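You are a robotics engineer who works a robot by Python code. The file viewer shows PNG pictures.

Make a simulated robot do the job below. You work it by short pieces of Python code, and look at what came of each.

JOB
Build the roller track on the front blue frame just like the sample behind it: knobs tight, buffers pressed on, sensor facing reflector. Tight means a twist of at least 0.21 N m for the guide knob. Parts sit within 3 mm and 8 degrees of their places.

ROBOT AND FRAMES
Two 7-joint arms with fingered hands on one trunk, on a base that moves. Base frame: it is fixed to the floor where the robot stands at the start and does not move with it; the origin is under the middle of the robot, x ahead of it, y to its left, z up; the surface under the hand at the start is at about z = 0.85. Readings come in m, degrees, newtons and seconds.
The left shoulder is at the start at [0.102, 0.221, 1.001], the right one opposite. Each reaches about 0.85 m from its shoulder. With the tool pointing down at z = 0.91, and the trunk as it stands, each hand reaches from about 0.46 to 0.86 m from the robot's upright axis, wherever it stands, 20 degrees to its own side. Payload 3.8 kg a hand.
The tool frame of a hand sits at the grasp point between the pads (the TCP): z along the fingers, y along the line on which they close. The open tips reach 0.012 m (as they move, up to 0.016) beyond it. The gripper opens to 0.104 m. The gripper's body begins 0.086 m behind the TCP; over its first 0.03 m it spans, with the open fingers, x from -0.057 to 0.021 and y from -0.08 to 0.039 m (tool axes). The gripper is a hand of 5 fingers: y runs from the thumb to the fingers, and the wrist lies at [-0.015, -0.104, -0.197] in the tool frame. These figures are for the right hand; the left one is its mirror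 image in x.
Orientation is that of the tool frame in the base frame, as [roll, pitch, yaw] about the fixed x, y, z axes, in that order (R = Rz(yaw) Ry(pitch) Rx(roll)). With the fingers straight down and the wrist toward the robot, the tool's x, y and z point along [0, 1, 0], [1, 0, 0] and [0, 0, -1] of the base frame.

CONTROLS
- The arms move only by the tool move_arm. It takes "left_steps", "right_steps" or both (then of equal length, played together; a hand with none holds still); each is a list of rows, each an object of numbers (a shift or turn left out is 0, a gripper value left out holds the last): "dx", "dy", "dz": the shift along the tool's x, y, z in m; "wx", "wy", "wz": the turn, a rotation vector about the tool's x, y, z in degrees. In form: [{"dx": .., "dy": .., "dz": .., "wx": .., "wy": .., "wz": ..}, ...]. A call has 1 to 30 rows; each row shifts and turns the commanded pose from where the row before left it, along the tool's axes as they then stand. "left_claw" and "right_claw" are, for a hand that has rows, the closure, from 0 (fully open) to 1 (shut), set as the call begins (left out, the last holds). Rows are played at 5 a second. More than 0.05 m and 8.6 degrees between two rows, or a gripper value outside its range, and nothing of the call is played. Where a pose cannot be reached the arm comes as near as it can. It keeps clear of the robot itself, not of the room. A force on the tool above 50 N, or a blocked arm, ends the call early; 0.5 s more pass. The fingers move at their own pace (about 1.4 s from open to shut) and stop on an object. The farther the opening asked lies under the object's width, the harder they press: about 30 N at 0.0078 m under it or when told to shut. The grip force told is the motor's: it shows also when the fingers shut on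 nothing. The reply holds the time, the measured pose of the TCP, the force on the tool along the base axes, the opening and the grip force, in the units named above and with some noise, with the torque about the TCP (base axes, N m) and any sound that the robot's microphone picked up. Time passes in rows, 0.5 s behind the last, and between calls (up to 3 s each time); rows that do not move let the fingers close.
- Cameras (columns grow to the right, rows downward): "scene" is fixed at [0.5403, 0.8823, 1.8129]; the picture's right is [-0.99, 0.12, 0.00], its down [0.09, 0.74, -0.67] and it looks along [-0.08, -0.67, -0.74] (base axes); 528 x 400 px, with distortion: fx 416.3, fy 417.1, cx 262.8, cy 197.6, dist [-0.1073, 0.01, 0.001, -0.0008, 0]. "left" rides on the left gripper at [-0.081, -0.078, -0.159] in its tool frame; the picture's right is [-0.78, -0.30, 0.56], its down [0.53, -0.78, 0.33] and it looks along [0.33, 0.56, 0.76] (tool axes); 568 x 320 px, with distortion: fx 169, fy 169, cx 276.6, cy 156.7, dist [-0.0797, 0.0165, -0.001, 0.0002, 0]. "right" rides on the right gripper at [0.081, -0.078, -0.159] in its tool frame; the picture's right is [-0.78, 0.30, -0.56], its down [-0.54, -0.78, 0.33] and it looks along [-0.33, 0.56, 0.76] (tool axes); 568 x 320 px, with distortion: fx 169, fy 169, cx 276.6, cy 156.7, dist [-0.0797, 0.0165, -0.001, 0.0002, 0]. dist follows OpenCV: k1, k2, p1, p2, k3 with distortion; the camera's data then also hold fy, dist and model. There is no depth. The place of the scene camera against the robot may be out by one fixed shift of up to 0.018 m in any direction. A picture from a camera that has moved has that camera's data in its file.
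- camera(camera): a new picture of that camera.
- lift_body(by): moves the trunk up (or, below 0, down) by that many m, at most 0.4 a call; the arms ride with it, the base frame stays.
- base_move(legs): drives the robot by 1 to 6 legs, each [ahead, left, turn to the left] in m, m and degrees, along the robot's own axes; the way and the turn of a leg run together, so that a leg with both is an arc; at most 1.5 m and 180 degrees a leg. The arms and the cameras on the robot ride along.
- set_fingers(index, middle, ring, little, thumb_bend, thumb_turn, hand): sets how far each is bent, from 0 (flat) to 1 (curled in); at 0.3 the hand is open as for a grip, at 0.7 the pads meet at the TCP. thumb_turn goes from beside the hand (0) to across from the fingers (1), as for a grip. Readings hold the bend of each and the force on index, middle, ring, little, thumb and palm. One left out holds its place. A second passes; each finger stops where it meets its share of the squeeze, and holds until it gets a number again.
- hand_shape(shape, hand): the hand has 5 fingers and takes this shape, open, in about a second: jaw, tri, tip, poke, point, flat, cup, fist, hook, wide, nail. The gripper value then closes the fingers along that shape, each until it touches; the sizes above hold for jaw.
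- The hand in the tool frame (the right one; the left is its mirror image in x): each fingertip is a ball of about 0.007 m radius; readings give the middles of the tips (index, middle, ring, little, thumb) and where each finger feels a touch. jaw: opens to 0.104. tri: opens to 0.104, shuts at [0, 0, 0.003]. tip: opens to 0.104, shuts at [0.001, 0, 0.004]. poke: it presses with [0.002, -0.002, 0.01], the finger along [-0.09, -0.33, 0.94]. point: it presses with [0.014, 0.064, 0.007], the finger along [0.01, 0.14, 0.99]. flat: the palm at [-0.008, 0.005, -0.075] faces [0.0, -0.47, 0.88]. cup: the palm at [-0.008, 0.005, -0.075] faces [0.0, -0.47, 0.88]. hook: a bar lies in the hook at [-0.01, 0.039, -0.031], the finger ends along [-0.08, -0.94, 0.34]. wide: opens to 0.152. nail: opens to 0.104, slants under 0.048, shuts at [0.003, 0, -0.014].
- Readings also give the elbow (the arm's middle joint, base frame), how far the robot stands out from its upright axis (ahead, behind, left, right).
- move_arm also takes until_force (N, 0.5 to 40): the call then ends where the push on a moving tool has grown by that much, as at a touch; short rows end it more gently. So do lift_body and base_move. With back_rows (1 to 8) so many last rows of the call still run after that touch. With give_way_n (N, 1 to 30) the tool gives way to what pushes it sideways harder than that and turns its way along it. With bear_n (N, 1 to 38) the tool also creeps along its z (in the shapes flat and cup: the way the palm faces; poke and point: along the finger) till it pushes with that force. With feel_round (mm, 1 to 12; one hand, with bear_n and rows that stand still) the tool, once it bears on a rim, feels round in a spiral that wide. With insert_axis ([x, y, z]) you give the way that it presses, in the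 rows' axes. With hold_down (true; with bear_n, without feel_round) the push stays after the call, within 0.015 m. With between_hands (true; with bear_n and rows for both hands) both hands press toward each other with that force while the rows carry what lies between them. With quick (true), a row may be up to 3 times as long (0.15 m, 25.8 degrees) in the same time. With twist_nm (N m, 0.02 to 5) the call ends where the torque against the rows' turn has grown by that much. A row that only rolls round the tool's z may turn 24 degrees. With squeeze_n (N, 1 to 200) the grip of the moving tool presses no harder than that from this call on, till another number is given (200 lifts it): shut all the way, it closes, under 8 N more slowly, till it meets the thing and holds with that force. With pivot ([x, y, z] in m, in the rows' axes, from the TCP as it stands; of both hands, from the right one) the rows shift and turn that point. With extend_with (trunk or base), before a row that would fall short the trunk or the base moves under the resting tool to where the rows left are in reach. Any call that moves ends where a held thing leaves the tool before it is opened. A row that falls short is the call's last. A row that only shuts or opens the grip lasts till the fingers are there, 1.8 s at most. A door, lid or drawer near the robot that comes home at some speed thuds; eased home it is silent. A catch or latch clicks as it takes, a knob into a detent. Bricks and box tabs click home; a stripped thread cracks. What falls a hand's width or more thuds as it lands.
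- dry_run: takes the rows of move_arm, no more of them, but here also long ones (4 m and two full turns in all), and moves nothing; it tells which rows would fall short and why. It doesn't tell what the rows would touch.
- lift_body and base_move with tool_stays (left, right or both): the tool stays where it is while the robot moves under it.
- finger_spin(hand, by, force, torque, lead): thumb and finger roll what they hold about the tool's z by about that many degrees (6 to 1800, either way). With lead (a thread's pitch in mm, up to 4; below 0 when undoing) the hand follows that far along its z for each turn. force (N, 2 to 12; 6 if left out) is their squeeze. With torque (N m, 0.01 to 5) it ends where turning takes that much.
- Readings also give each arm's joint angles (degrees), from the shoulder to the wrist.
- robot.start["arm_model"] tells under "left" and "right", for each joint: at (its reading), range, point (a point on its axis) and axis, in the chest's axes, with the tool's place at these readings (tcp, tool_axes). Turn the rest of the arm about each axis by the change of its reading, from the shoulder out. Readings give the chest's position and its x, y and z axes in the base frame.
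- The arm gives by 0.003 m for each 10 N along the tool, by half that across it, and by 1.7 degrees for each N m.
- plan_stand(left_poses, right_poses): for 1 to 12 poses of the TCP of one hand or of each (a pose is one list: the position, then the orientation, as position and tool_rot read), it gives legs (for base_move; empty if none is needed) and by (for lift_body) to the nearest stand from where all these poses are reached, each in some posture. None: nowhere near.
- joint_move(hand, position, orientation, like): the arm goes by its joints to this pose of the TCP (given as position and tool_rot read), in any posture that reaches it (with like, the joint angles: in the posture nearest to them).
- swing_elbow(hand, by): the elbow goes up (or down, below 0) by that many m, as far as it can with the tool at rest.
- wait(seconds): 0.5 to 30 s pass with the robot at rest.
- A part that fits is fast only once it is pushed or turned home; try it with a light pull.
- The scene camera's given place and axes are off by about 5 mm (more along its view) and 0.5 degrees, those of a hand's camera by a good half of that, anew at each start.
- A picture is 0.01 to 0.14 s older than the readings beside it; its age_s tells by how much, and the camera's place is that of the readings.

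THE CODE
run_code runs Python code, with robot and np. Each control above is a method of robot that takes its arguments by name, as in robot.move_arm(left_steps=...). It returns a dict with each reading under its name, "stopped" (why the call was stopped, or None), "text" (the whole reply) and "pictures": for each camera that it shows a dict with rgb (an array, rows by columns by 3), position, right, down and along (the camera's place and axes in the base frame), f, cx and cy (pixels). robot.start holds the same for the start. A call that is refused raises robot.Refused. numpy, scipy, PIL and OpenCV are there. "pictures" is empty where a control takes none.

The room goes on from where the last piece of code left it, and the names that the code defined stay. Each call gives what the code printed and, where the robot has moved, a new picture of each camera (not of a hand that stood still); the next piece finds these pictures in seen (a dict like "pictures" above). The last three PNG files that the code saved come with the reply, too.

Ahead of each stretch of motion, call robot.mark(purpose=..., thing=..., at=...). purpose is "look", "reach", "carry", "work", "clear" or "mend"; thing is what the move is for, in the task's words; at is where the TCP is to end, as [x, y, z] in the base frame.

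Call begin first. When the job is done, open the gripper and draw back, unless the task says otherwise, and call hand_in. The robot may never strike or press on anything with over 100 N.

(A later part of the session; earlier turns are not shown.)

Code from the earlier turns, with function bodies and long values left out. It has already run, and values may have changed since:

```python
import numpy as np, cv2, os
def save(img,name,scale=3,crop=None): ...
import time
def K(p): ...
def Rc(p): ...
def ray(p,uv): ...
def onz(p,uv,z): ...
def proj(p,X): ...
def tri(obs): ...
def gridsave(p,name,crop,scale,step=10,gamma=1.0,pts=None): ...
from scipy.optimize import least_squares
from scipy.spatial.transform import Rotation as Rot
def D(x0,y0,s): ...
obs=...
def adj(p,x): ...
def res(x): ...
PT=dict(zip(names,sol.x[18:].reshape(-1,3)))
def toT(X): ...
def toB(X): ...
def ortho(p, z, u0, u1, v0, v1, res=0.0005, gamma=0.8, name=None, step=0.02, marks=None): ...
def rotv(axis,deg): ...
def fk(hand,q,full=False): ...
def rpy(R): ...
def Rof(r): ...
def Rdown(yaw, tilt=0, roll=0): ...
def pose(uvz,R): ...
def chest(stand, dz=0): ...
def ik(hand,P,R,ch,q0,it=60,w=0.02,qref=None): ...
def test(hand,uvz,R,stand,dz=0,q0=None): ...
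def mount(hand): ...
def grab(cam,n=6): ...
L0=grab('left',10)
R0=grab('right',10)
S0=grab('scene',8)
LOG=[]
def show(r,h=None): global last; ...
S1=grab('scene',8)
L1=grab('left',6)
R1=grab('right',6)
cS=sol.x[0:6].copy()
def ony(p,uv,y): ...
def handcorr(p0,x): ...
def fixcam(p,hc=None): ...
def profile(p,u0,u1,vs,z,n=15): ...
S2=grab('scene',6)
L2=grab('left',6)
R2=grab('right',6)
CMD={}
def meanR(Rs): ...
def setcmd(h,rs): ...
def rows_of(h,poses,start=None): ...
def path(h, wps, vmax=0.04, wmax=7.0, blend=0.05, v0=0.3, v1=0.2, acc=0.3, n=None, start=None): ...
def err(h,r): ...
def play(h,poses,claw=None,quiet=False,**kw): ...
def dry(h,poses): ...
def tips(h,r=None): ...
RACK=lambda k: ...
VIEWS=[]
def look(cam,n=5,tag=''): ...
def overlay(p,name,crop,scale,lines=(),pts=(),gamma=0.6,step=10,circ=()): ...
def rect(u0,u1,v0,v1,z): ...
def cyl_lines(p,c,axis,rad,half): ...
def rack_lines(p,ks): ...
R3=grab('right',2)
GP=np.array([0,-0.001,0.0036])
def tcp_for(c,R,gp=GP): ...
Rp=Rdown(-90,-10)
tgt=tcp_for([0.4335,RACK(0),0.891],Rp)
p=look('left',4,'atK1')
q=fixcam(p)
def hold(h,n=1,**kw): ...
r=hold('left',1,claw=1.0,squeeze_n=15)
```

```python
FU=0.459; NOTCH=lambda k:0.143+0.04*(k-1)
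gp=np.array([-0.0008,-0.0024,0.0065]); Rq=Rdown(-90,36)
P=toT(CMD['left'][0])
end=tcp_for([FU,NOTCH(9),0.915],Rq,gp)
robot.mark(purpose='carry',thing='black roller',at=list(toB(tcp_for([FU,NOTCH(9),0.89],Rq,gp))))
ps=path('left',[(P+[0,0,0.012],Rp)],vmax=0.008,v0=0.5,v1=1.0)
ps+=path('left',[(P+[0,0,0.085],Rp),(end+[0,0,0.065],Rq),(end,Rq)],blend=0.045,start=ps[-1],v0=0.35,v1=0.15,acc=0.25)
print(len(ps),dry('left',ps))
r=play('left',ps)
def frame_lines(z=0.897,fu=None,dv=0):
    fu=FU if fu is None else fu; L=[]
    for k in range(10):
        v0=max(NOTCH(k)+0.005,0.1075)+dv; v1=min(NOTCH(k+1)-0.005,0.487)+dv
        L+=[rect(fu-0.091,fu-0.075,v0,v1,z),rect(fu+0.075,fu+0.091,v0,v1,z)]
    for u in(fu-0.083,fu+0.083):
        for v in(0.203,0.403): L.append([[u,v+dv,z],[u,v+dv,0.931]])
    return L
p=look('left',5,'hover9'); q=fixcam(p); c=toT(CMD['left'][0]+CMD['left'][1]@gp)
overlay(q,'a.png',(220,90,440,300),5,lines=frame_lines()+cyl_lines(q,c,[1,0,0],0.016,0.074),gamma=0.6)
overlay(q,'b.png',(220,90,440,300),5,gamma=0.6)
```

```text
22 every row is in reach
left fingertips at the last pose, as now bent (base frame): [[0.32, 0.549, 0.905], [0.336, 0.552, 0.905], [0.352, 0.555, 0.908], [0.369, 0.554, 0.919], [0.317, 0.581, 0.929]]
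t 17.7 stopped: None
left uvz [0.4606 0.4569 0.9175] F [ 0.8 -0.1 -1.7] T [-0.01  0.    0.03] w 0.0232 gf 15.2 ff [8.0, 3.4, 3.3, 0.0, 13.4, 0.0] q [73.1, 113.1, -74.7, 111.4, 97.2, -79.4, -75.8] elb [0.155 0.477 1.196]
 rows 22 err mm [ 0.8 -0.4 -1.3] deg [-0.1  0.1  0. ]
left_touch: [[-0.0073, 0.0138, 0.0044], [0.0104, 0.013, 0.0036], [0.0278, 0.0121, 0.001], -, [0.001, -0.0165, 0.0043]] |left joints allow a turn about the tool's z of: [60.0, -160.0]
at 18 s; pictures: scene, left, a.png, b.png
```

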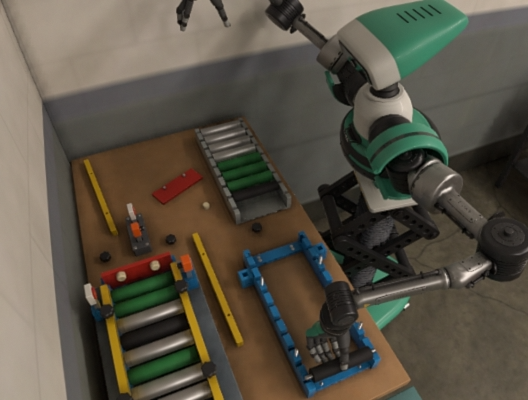

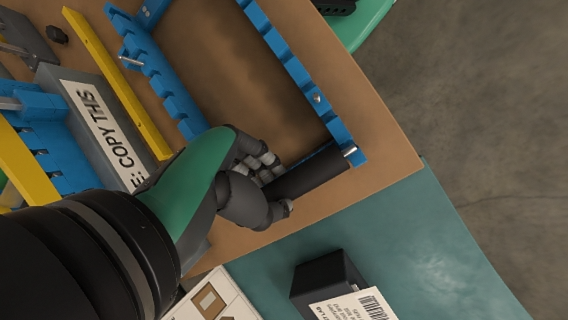

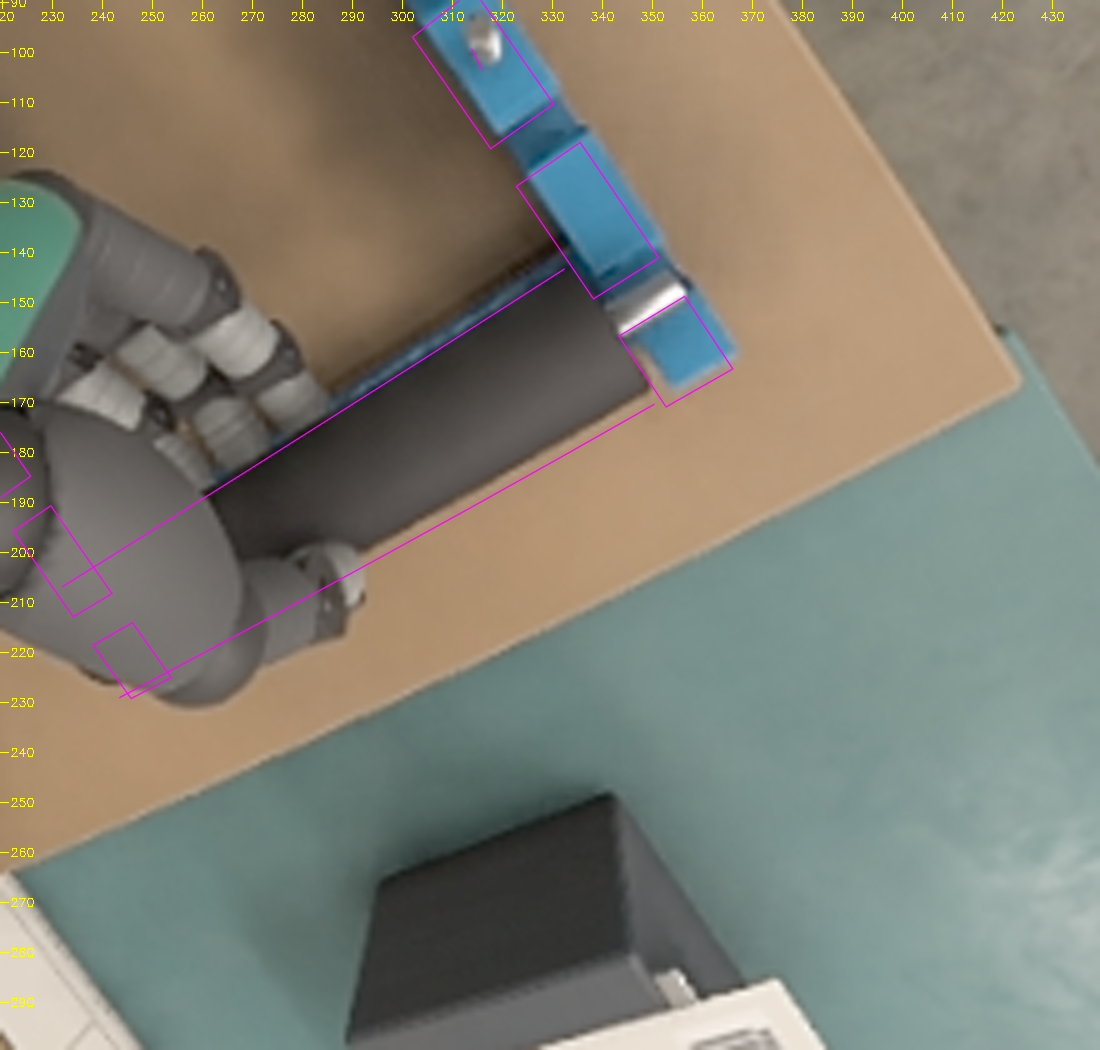

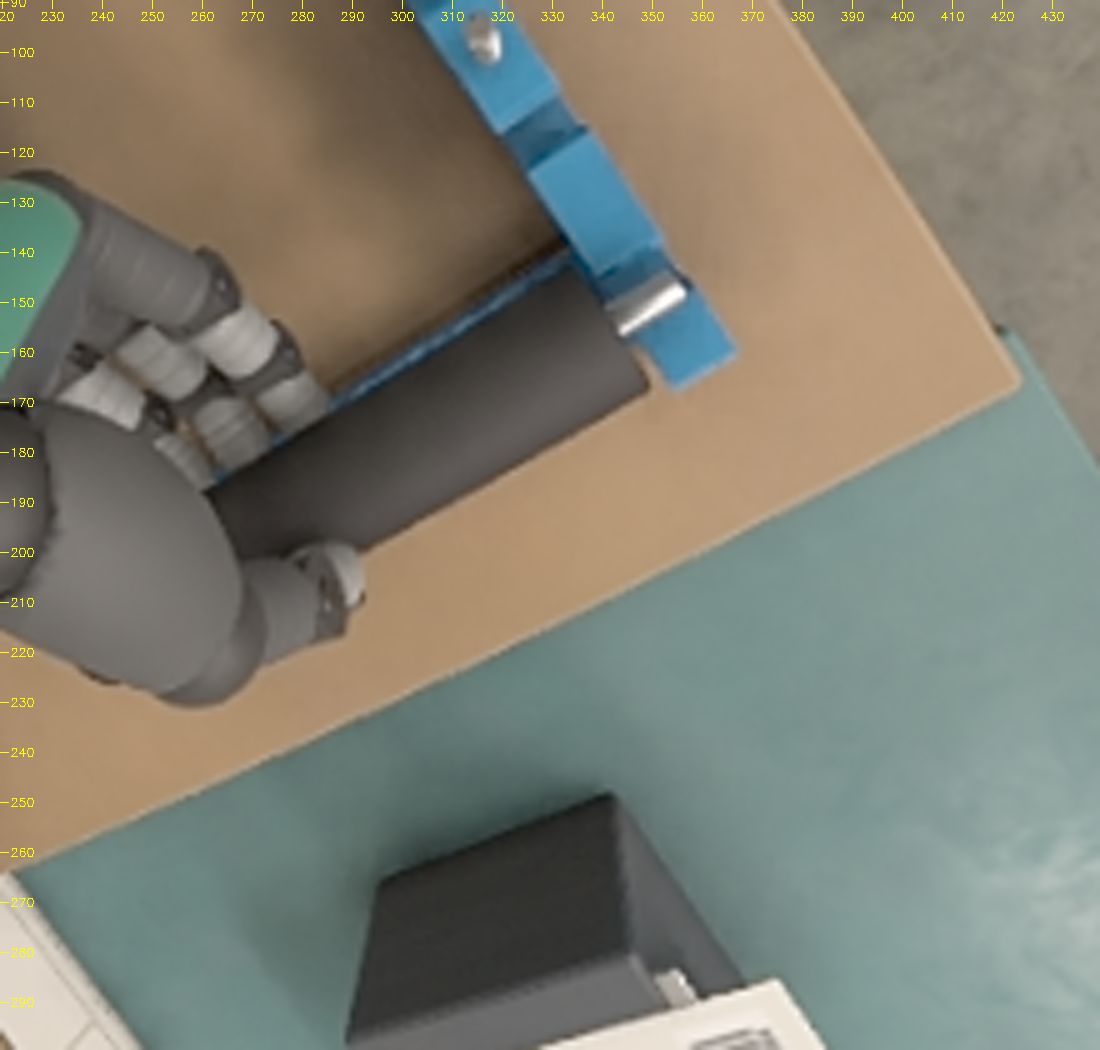

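```python
L0['cam']='left';R0['cam']='right'
def nominal_mount(h):
    # mean of the given camera pose in the tool frame, forced symmetric
    s=1 if h=='right' else -1
    t=np.array([0.0815*s,-0.0783,-0.1595]); 
    M=np.array([[-0.7762,0.5345,0.3338],[-0.2958,-0.7772,0.5554],[0.5562,0.3322,0.7617]])
    if h=='right': M=np.array([[1,-1,-1],[-1,1,1],[-1,1,1]])*M
    u,_,vt=np.linalg.svd(M); return t,u@vt
MT={h:nominal_mount(h) for h in('left','right')}
def toolpose(p):
    h=p['cam']; t,M=MT[h]; R=Rc(p).T@M.T; P=p['position']-R@t
    Ps=[P];Rs=[R]
    if 'read' in p: Ps.append(np.array(p['read'][h+'_position'])); Rs.append(Rof(p['read'][h+'_tool_rot']))
    return np.mean(Ps,0),meanR(Rs)
for p_,r_ in((L0,robot.start),(R0,robot.start),(L1,LOG[0]),(R1,LOG[0]),(L2,LOG[1]),(R2,LOG[1])): p_['read']=r_
HE={'left':np.zeros(6),'right':np.zeros(6)}
def camfrom(p,P,R,he):
    t,M=MT[p['cam']]; q=dict(p); q['position']=P+R@(t+he[:3]); A=R@Rot.from_rotvec(he[3:]).as_matrix()@M
    q['right'],q['down'],q['along']=A.T; return q
def camof(p,he=None,d=None,sc=None):
    if p['cam']=='scene': return adj(p,cS if sc is None else sc)
    P,R=toolpose(p); d=p.get('d',np.zeros(6)) if d is None else d
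    return camfrom(p,P+d[:3],Rot.from_rotvec(d[3:]).as_matrix()@R,HE[p['cam']] if he is None else he)
def toolcam(p,he=None): return camfrom(p,np.zeros(3),np.eye(3),HE[p['cam']] if he is None else he)
def find_edges(q,A,B,rad=2.5,mask=None,minstr=6,spacing=3.0):
    # A,B: ends of 3D segments (base frame). returns (segment index, t, pixel of the edge, normal, strength)
    img=q['f32']; H,W=img.shape[:2]; out=[]
    pa,pb=proj(q,A),proj(q,B)
    for i in range(len(A)):
        c=(np.array([A[i],B[i]])-q['position'])@Rc(q).T
        if (c[:,2]<0.02).any() or (np.hypot(c[:,0],c[:,1])/c[:,2]).max()>2.0: continue
        ln=np.linalg.norm(pb[i]-pa[i])
        if ln<4: continue
        n=max(1,int((ln-3)/spacing)); ts=(1.5+(np.arange(n)+.5)/n*(ln-3))/ln
        X=A[i]+ts[:,None]*(B[i]-A[i]); uv=proj(q,X); tg=proj(q,X+1e-3*(B[i]-A[i]))-uv; tg/=np.linalg.norm(tg,axis=1,keepdims=True); nm=np.c_[-tg[:,1],tg[:,0]]
        s=np.arange(-rad-.75,rad+.76,.25)
        for t,u,g,m in zip(ts,uv,tg,nm):
            if not(4<u[0]<W-5 and 4<u[1]<H-5): continue
            if mask is not None and mask[int(u[1]),int(u[0])]: continue
            pts=(u+s[None,:,None]*m+np.array([-.8,0,.8])[:,None,None]*g).astype(np.float32)
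            pr=cv2.remap(img,pts[...,0],pts[...,1],cv2.INTER_CUBIC).mean(0)
            gr=np.linalg.norm(pr[4:]-pr[:-4],axis=1); ss=s[2:-2]; k=int(np.argmax(gr))
            if k in(0,len(gr)-1) or gr[k]<minstr: continue
            o=ss[k]+.25*.5*(gr[k-1]-gr[k+1])/(gr[k-1]-2*gr[k]+gr[k+1]-1e-9)
            out.append((i,t,*(u+o*m),*m,gr[k]))
    return np.array(out).reshape(-1,7)
def polymask(polys,shape=(320,568)):
    m=np.zeros(shape,np.uint8)
    for P_ in polys: cv2.fillPoly(m,[np.array(P_,np.int32)],1)
    return m
HANDL=[(0,208),(100,183),(135,186),(198,126),(225,118),(267,132),(291,165),(299,205),(293,226),(262,237),(217,219),(207,247),(184,272),(168,320),(0,320)]
THUMBL=[(260,190),(309,228),(309,253),(275,250),(250,230)]
mir=lambda P_:[(553-x if x>0 else 568,y) for x,y in P_]
def place(g,X): # g: u,v,yaw,z
    X=np.array(X,float); c,s=np.cos(g[2]),np.sin(g[2]); return toB(np.c_[g[0]+c*X[:,0]-s*X[:,1],g[1]+s*X[:,0]+c*X[:,1],g[3]+X[:,2]])
def teeth(hi,ho,nw,pitch,e0,e1):
    S=[]
    for k in range(10):
        a=max((k-5)*pitch+nw/2,e0); b=min((k-4)*pitch-nw/2,e1)
        for s in(-1,1): 
            c=[[s*hi,a,0],[s*ho,a,0],[s*ho,b,0],[s*hi,b,0]]; S+=[(c[j],c[(j+1)%4]) for j in range(4)]
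    return np.array(S,float)
def fsegs(g): S=teeth(g[4],g[5],g[6],0.04,-0.1955,g[7]); return place(g,S[:,0]),place(g,S[:,1])
def rsegs(g): S=teeth(g[4],g[5],g[6],0.048,-g[7],g[7]); return place(g,S[:,0]),place(g,S[:,1])
GF=np.array([0.459,0.303,0,0.897,0.075,0.091,0.011,0.183]); GR=np.array([0.4335,-0.259,0,0.897,0.076,0.092,0.011,0.215])
VW={v['tag']:v for v in VIEWS}
S2['cam']='scene';S1['cam']='scene'
VW.update(L0=L0,R0=R0,L1=L1,R1=R1,L2=L2,R2=R2,S0=S0,S2=S2)
b9=D(220,120,9); b5=D(220,90,5); b6=D(220,50,6); b66=D(220,90,6)
TIPOBS={'left':[(LOG[2]['left_fingertips'][0],b9(527,432)),(LOG[2]['left_fingertips'][1],b9(428,494))],'right':[]}
MAN=[('hover9','F',[-1,1,1],b5(737,352)),('hover9','F',[-1,0,1],b5(675,392))]
# a first mount correction from the fingertips alone
tc=toolcam(L0); print([np.round(proj(tc,X)[0]-uv,1) for X,uv in TIPOBS['left']], proj(tc,LOG[2]['left_fingertips'][4])[0]-b9(617,793))
for k in('hoverK1','hover9'):
    q=camof(VW[k]); A,B=(rsegs(GR) if k=='hoverK1' else fsegs(GF))
    overlay(q,k+'.png',(60,0,420,280),4,lines=[toT(np.array([a,b])) for a,b in zip(A,B)],step=20)
```

```text
[array([0. , 1.5]), array([0.6, 0.3])] [-0.5906  2.8819]
at 18 s; pictures: hoverK1.png, hover9.png
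```

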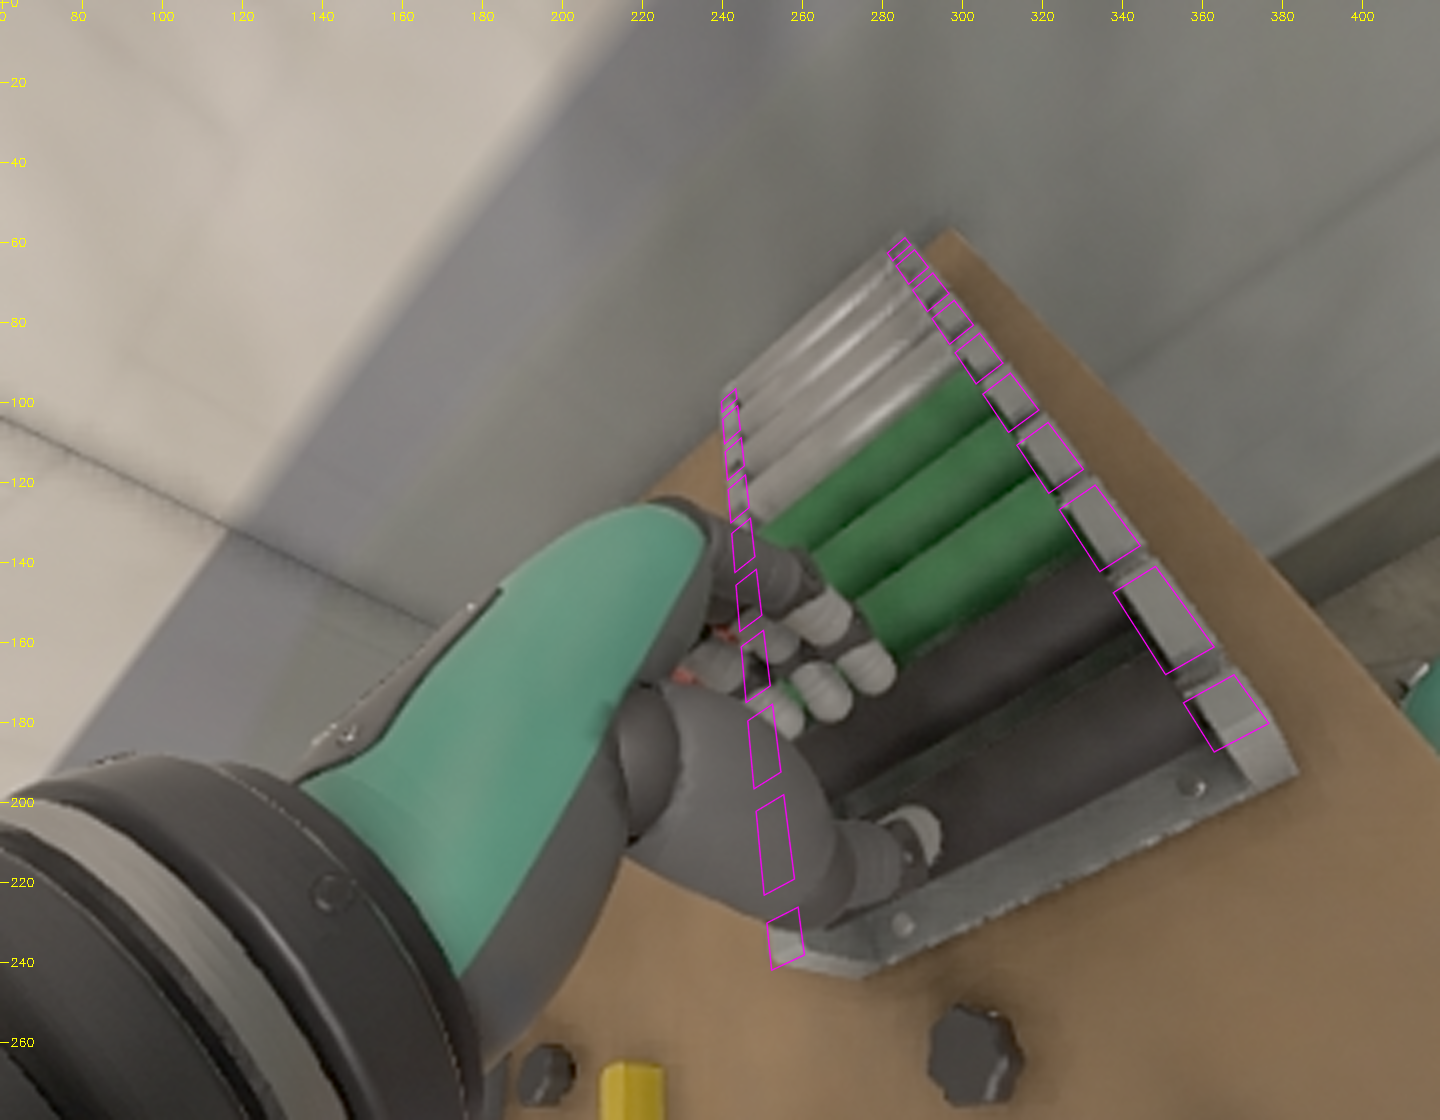

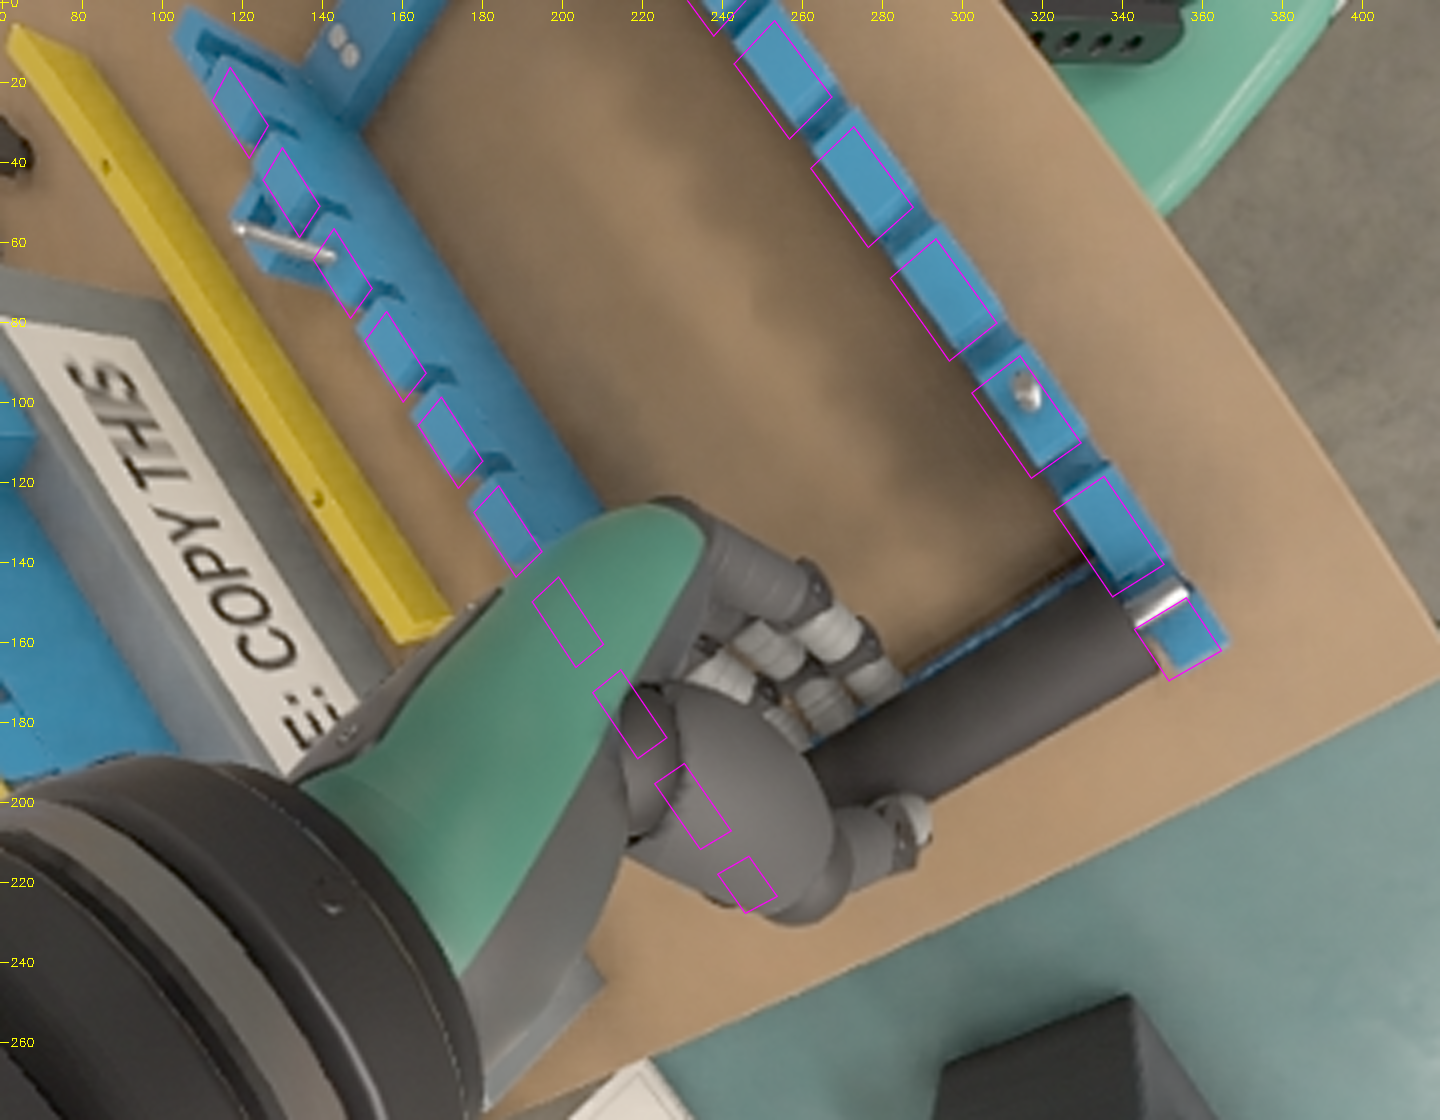

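```python
ROLLMASK=[(255,185),(333,138),(358,143),(362,150),(352,170),(285,207)]
def maskfor(k):
    p=VW[k]
    if 'mask' in p: return p['mask']
    if p['cam']=='scene': return None
    polys=[HANDL,THUMBL] if p['read'][p['cam']+'_grip_width']>0.05 else [HANDL]
    if p['cam']=='right': polys=[mir(P_) for P_ in polys]
    return polymask(polys)
VW['hover9']['mask']=polymask([HANDL,ROLLMASK])
VW['S0']['mask']=polymask([[(235,100),(300,100),(300,185),(235,185)]],(400,528))
VW['S2']['mask']=polymask([[(205,90),(250,90),(250,145),(205,145)]],(400,528))
USE={'L0':'FR','L1':'FR','L2':'FR','R0':'R','R1':'FR','R2':'R','S0':'FR','S2':'FR','hoverK1':'R','atK1':'R','hover9':'F'}
POBS={n:{ {'S':'S0','L':'L0','R':'R0'}[c]:uv for c,uv in o.items()} for n,o in obs.items() if len(o)>=2}
b4=D(60,0,4)
POBS['g1a']['hover9']=b4(106,167); POBS['g1b']['hover9']=b4(318,499); POBS['stF1top']['hover9']=b4(239,229)
POBS['s1']['hover9']=b4(337,38); POBS['s2']['hover9']=b4(350,56)
PTS={n:PT[n].copy() for n in POBS}
from scipy.sparse import lil_matrix
def bundle(rads=(3.5,2.0,1.5),verbose=True):
    global GF,GR,cS
    hv=[k for k in USE if VW[k]['cam']!='scene']; pn=list(POBS)
    for rad in rads:
        E=[]
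        for k,w in USE.items():
            q=camof(VW[k])
            for o in w:
                A,B=(fsegs(GF) if o=='F' else rsegs(GR))
                sc_=q['f']/np.linalg.norm((A+B)/2-q['position'],axis=1).mean()
                e=find_edges(q,A,B,rad=min(rad,max(1.25,0.0045*sc_)),mask=maskfor(k),minstr=5)
                if len(e): E.append((k,o,e))
        x0=np.r_[HE['left'],HE['right'],cS,GF,GR,np.concatenate([VW[k].get('d',np.zeros(6)) for k in hv]),np.concatenate([PTS[n] for n in pn])]
        def un(x):
            he={'left':x[0:6],'right':x[6:12]}
            C={k:(camof(VW[k],sc=x[12:18]) if VW[k]['cam']=='scene' else camof(VW[k],he[VW[k]['cam']],x[34+6*hv.index(k):40+6*hv.index(k)])) for k in USE}
            return he,C,x[18:26],x[26:34],x[34+6*len(hv):].reshape(-1,3)
        def res(x,split=False):
            he,C,gf,gr,X=un(x); sg={'F':fsegs(gf),'R':rsegs(gr)}; R_=[]
            for k,o,e in E:
                A,B=sg[o]; i=e[:,0].astype(int); P_=A[i]+e[:,1:2]*(B[i]-A[i])
                d=((proj(C[k],P_)-e[:,2:4])*e[:,4:6]).sum(1)
                R_.append(np.arcsinh(d/0.3)*0.5 if not split else d)
            if split: return R_
            for n,P_ in zip(pn,X):
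                for k,uv in POBS[n].items(): R_.append(np.arcsinh((proj(C[k],P_)[0]-uv)/0.4))
            for h in he:
                for Xt,uv in TIPOBS[h]: R_.append((proj(toolcam({**(L0 if h=='left' else R0)},he[h]),Xt)[0]-uv)/0.8)
                R_.append(he[h]/np.r_[[0.002]*3,[np.radians(.3)]*3])
            R_.append(x[12:18]/np.r_[[0.011]*3,[np.radians(.5)]*3])
            R_.append((x[34:34+6*len(hv)].reshape(-1,6)/np.r_[[0.0006]*3,[np.radians(.08)]*3]).ravel())
            return np.concatenate(R_)
        s=least_squares(res,x0,x_scale=1e-3,max_nfev=8,method='trf')
        x=s.x; he,C,GF,GR,X=un(x); HE.update({h:he[h].copy() for h in he}); cS=x[12:18].copy(); GF=GF.copy(); GR=GR.copy()
        for i,k in enumerate(hv): VW[k]['d']=x[34+6*i:40+6*i].copy()
        for n,P_ in zip(pn,X): PTS[n]=P_.copy()
    if verbose:
        for h in HE: print(h,HE[h][:3]*1000,np.degrees(HE[h][3:]))
        print('scene',cS[:3]*1000,np.degrees(cS[3:])); print('GF',GF,np.degrees(GF[2])); print('GR',GR,np.degrees(GR[2]))
        for (k,o,e),d in zip(E,res(x,True)): print(k,o,len(d),'mad %.2f'%np.median(abs(d)), (toT(VW[k]['d'][:3])*1000).round(1) if 'd' in VW[k] else '',np.degrees(VW[k]['d'][3:]).round(2) if 'd' in VW[k] else '')
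t=time.time(); bundle(); print(time.time()-t)
for k in('hoverK1','hover9'):
    q=camof(VW[k]); A,B=(rsegs(GR) if k=='hoverK1' else fsegs(GF))
    overlay(q,k+'.png',(100,0,400,260),5,lines=[toT(np.array([a,b])) for a,b in zip(A,B)],step=20)
tc=toolcam(L0); print([np.round(proj(tc,X)[0]-uv,1) for X,uv in TIPOBS['left']], proj(tc,LOG[2]['left_fingertips'][4])[0]-b9(617,793))
```

```text
left [1.5601 0.3583 1.7616] [ 0.1544 -0.1016  0.0456]
right [ 0.381  -1.1606 -1.3965] [ 0.1158  0.1491 -0.1111]
scene [-3.4985  0.8243 11.4632] [-0.4062  0.1556 -0.2425]
GF [ 0.4567  0.3029 -0.0012  0.8992  0.075   0.0913  0.0105  0.1831] -0.06954344265171751
GR [ 0.431  -0.2586 -0.0006  0.8994  0.076   0.0904  0.0118  0.2141] -0.031631096814106294
L0 F 79 mad 0.14 [ 0.   0.  -0.1] [-0.02 -0.02  0.03]
L0 R 175 mad 0.09 [ 0.   0.  -0.1] [-0.02 -0.02  0.03]
L1 F 70 mad 0.16 [ 0.1 -0.1 -0.2] [-0.   -0.03  0.04]
L1 R 152 mad 0.11 [ 0.1 -0.1 -0.2] [-0.   -0.03  0.04]
L2 F 65 mad 0.10 [-0.   0.3  0.2] [ 0.03  0.01 -0.04]
L2 R 147 mad 0.12 [-0.   0.3  0.2] [ 0.03  0.01 -0.04]
R0 R 178 mad 0.14 [-0.3  0.1  0. ] [-0.01  0.04  0.02]
R1 F 11 mad 0.20 [-0.2  0.1  0. ] [0.01 0.03 0.02]
R1 R 139 mad 0.15 [-0.2  0.1  0. ] [0.01 0.03 0.02]
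R2 R 157 mad 0.14 [ 0.5 -0.1  0.1] [ 0.01 -0.07 -0.02]
S0 F 113 mad 0.09  
S0 R 46 mad 0.11  
S2 F 111 mad 0.08  
S2 R 67 mad 0.12  
hoverK1 R 85 mad 0.13 [-0.2  0.1 -0.2] [ 0.02  0.01 -0.02]
atK1 R 99 mad 0.20 [ 0.3 -0.2 -0.2] [ 0.06  0.03 -0.01]
hover9 F 178 mad 0.12 [-0.1 -0.2  0.3] [-0.03 -0.01 -0.  ]
88.25080394744873
[array([-0.2,  0.5]), array([ 0.3, -0.6])] [-0.6383  2.2178]
at 18 s; pictures: hoverK1.png, hover9.png
```

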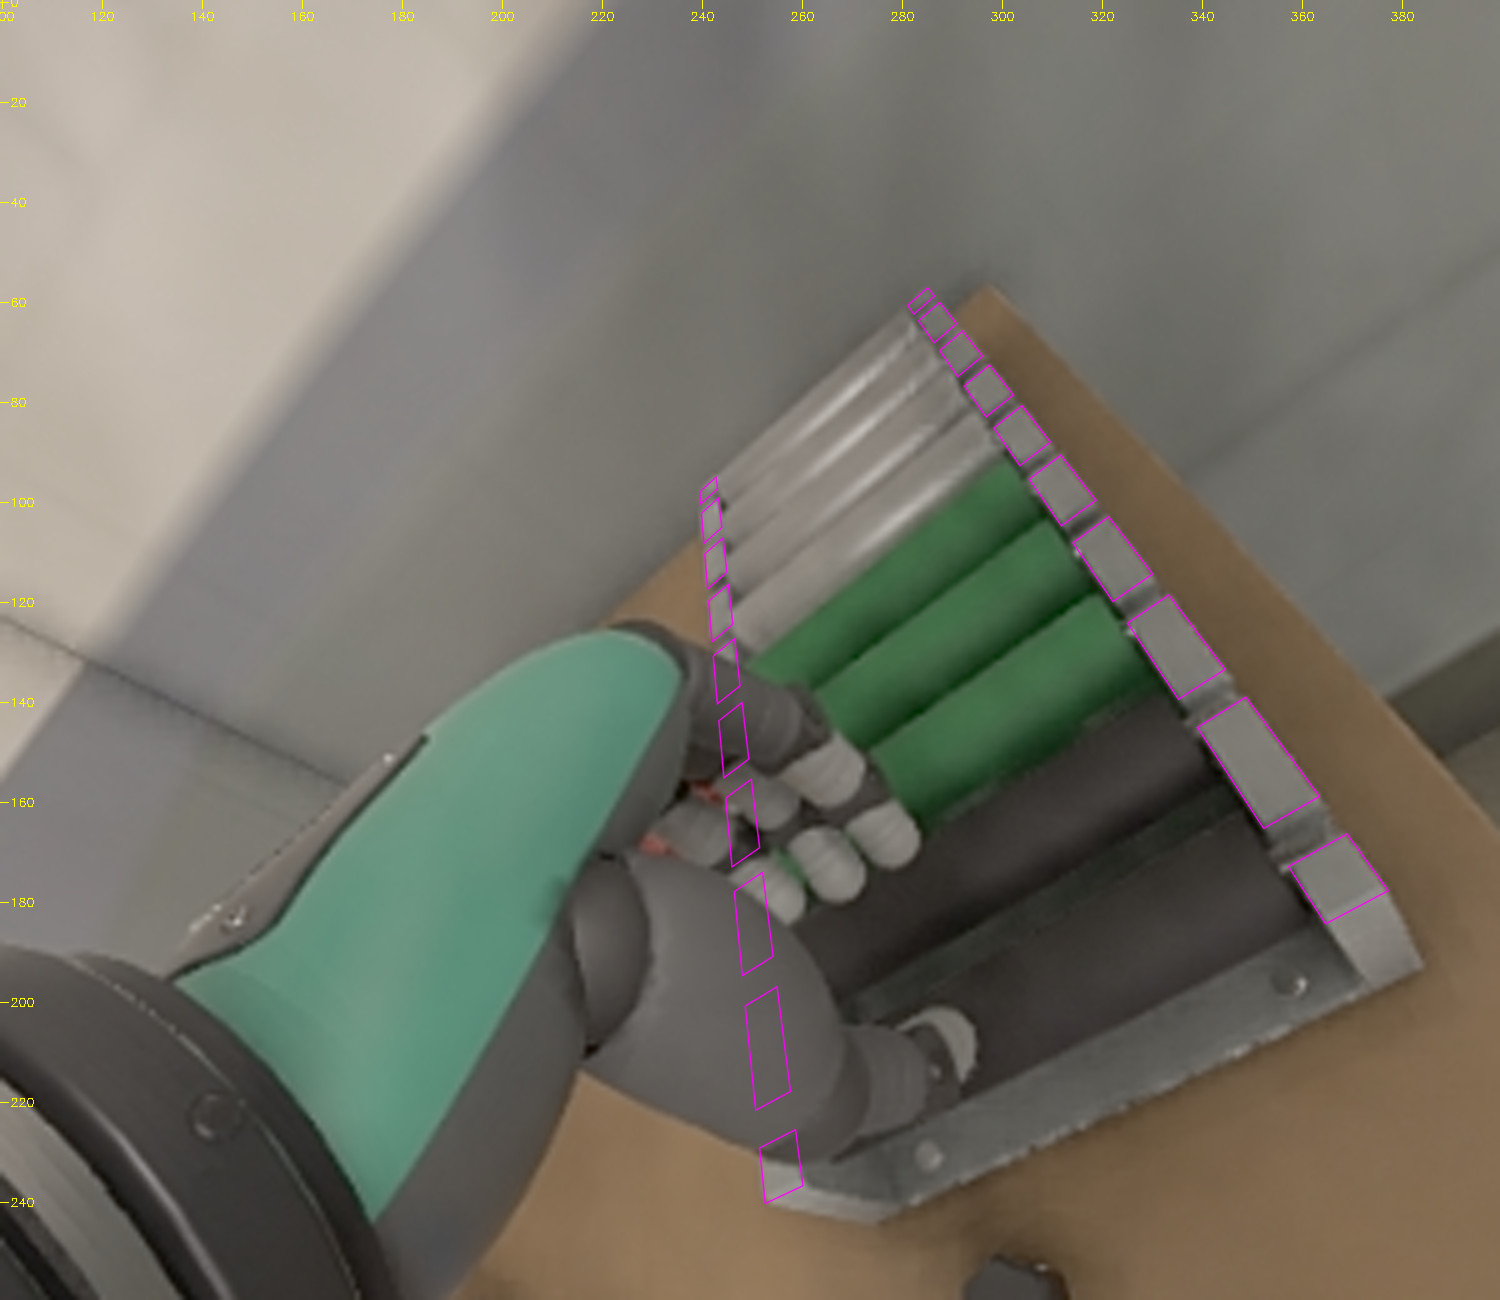

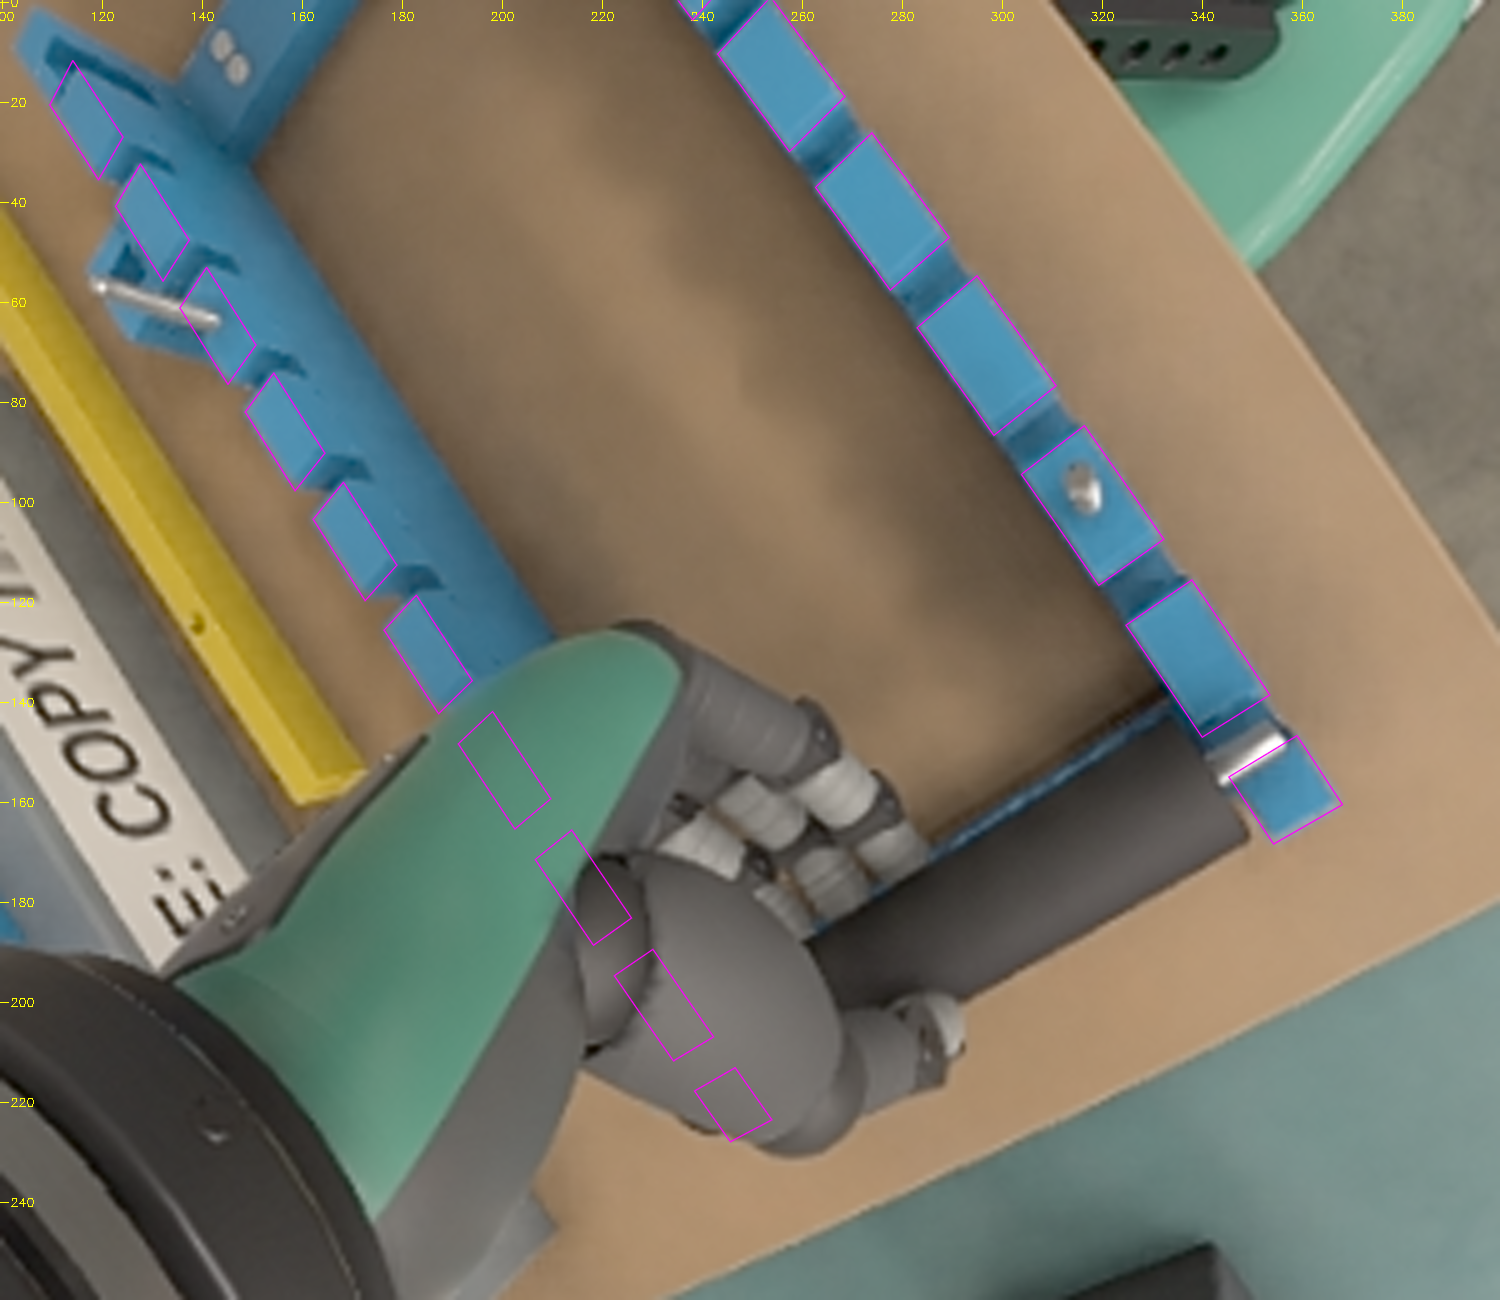

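```python
for k in USE:
    p_=VW[k]
    if p_['cam']!='scene':
        t_,M=MT[p_['cam']]; R=Rc(p_).T@M.T; Pc=p_['position']-R@t_; Pf=toolpose(p_)[0]+p_['d'][:3]
        print(k,((Pc-Pf)*1000).round(1),((np.array(p_['read'][p_['cam']+'_position'])-Pf)*1000).round(1))
for n in PTS: print(n,toT(PTS[n]),end='; ')
FU=GF[0]; NOTCH=lambda k:GF[1]+0.04*(k-5); RU=GR[0]; RACK=lambda k:GR[1]+0.048*(4-k)
def fitpose(p,objs='F',rads=(2.0,1.5),mask=None):
    VW['_']=p; 
    for rad in rads:
        q=camof(p); E=[]
        for o in objs:
            A,B=(fsegs(GF) if o=='F' else rsegs(GR)); e=find_edges(q,A,B,rad=rad,mask=maskfor('_') if mask is None else mask,minstr=5)
            i=e[:,0].astype(int); E.append((A[i]+e[:,1:2]*(B[i]-A[i]),e))
        X=np.vstack([a for a,b in E]); e=np.vstack([b for a,b in E])
        f=lambda d:np.r_[np.arcsinh(((proj(camof(p,d=d),X)-e[:,2:4])*e[:,4:6]).sum(1)/0.3)*.5,d/np.r_[[0.0006]*3,[np.radians(.08)]*3]]
        p['d']=least_squares(f,p.get('d',np.zeros(6)),x_scale=1e-3).x
    return camof(p)
def truepose(p):
    P,R=toolpose(p); d=p.get('d',np.zeros(6)); return P+d[:3],Rot.from_rotvec(d[3:]).as_matrix()@R
def roller_segs(q,x,rad=0.016,half=0.073):
    c=x[:3]; a=np.array([np.cos(x[3])*np.cos(x[4]),np.sin(x[3])*np.cos(x[4]),np.sin(x[4])])
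    L=cyl_lines(q,c,a,rad,half)
    # near end: the arc that faces the camera
    cam=toT(q['position'])-c; d=cam-a*(cam@a); d/=np.linalg.norm(d); n=np.cross(a,d)
    arc=[c-a*half+rad*(np.cos(t)*d+np.sin(t)*n) for t in np.radians([-75,-45,-20,20,45,75])]
    L+=[[arc[0],arc[1]],[arc[1],arc[2]],[arc[3],arc[4]],[arc[4],arc[5]]]
    L=np.array(L); return toB(L[:,0]),toB(L[:,1])
def fitroller(p,gp,mask=None,name='a.png',rads=(3,2,1.5)):
    q=camof(p); P,R=truepose(p); c0=toT(P+R@gp); x0=np.r_[c0,0,0]; x=x0.copy(); mask=polymask([HANDL]) if mask is None else mask
    for rad in rads:
        A,B=roller_segs(q,x); e=find_edges(q,A,B,rad=rad,mask=mask,minstr=4,spacing=2); i=e[:,0].astype(int)
        def f(x):
            A,B=roller_segs(q,x); X=A[i]+e[:,1:2]*(B[i]-A[i])
            return np.r_[np.arcsinh(((proj(q,X)-e[:,2:4])*e[:,4:6]).sum(1)/0.3)*.5,(x-x0)/[0.003,0.002,0.0007,0.03,0.005]]
        x=least_squares(f,x,x_scale=1e-3).x
    A,B=roller_segs(q,x); A2,B2=fsegs(GF)
    if name: overlay(q,name,(250,100,400,230),7,lines=[toT(np.array([a,b])) for a,b in zip(np.r_[A,A2],np.r_[B,B2])])
    print('roller',x[:3],'yaw %.2f pitch %.2f'%tuple(np.degrees(x[3:])),'in tool',R.T@(toB(x[:3])-P),'n',len(e),np.bincount(i))
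    return x
print(); x=fitroller(VW['hover9'],gp); print('target',FU,NOTCH(9),'cmd',toT(CMD['left'][0]),'true',toT(truepose(VW['hover9'])[0]))
Sx=look('scene',5); q=camof(Sx); A,B=roller_segs(q,x); A2,B2=fsegs(GF)
overlay(q,'b.png',(290,320,390,400),10,lines=[toT(np.array([a,b])) for a,b in zip(A,B)])
```

```text
L0 [-0.4  0.2  0.3] [ 0.4 -0.2 -0. ]
L1 [-0.4 -0.8  0.8] [ 0.1  1.  -0.4]
L2 [-0.3 -0.  -0.2] [ 0.5 -0.5 -0.3]
R0 [0.4 1.1 0.1] [ 0.3 -1.  -0.1]
R1 [0.7 0.1 0.4] [-0.2 -0.2 -0.4]
R2 [ 0.5 -0.6 -0.4] [-1.5  0.6  0.3]
hoverK1 [0.1 0.2 0.1] [ 0.4 -0.2  0.4]
atK1 [-0.8 -0.2  0.5] [ 0.2  0.4 -0.1]
hover9 [ 0.1  0.6 -0. ] [-0.1 -0.2 -0.7]
knobA [ 0.4723 -0.0014  0.8672]; knobB [ 0.7174 -0.0553  0.8675]; knobC [ 0.9046 -0.0666  0.867 ]; knobD [0.8683 0.0213 0.8678]; buf1 [ 0.5832 -0.1443  0.8628]; buf2 [0.7789 0.0245 0.863 ]; g1a [0.647  0.0351 0.8714]; g1b [0.6435 0.235  0.8717]; g2a [ 0.8999 -0.4197  0.8707]; g2b [ 0.8761 -0.2198  0.8734]; p1 [ 0.7324 -0.262   0.8554]; p2 [ 0.7051 -0.2051  0.8563]; p3 [ 0.5556 -0.269   0.857 ]; p4 [ 0.5798 -0.3241  0.8595]; pin1 [ 0.6858 -0.2631  0.8672]; pin2 [ 0.6126 -0.2953  0.8667]; sockF [0.5673 0.1518 0.8903]; sockN [0.3471 0.1518 0.8912]; s1 [0.5061 0.1009 0.8639]; s2 [0.5061 0.11   0.863 ]; s3 [0.4065 0.0996 0.8631]; s4 [0.407  0.1092 0.8634]; s5 [0.5057 0.4634 0.8616]; s6 [0.5063 0.4733 0.8623]; s7 [0.4054 0.464  0.8628]; s8 [0.4064 0.4731 0.8634]; h2 [ 0.7835 -0.1647  0.8793]; h3 [ 0.8182 -0.0504  0.8809]; h4 [ 0.7845 -0.0512  0.8806]; refl [ 0.7931 -0.144   0.9291]; lens [ 0.7842 -0.0733  0.9267]; srefl [0.9184 0.1515 1.0238]; stF1top [0.5395 0.2022 0.9307]; stF1bot [0.5395 0.2043 0.8972]; stF2top [0.5394 0.4032 0.9291]; stF2bot [0.5401 0.4049 0.898 ]; 
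roller [0.4569 0.4626 0.9138] yaw 0.03 pitch 0.08 in tool [-0.0038 -0.0019  0.0069] n 46 [20 25  0  1]
target 0.4567446241295008 0.46294763148593887 cmd [0.4598 0.4572 0.9188] true [0.4607 0.457  0.9182]
at 18 s; pictures: a.png, b.png
```

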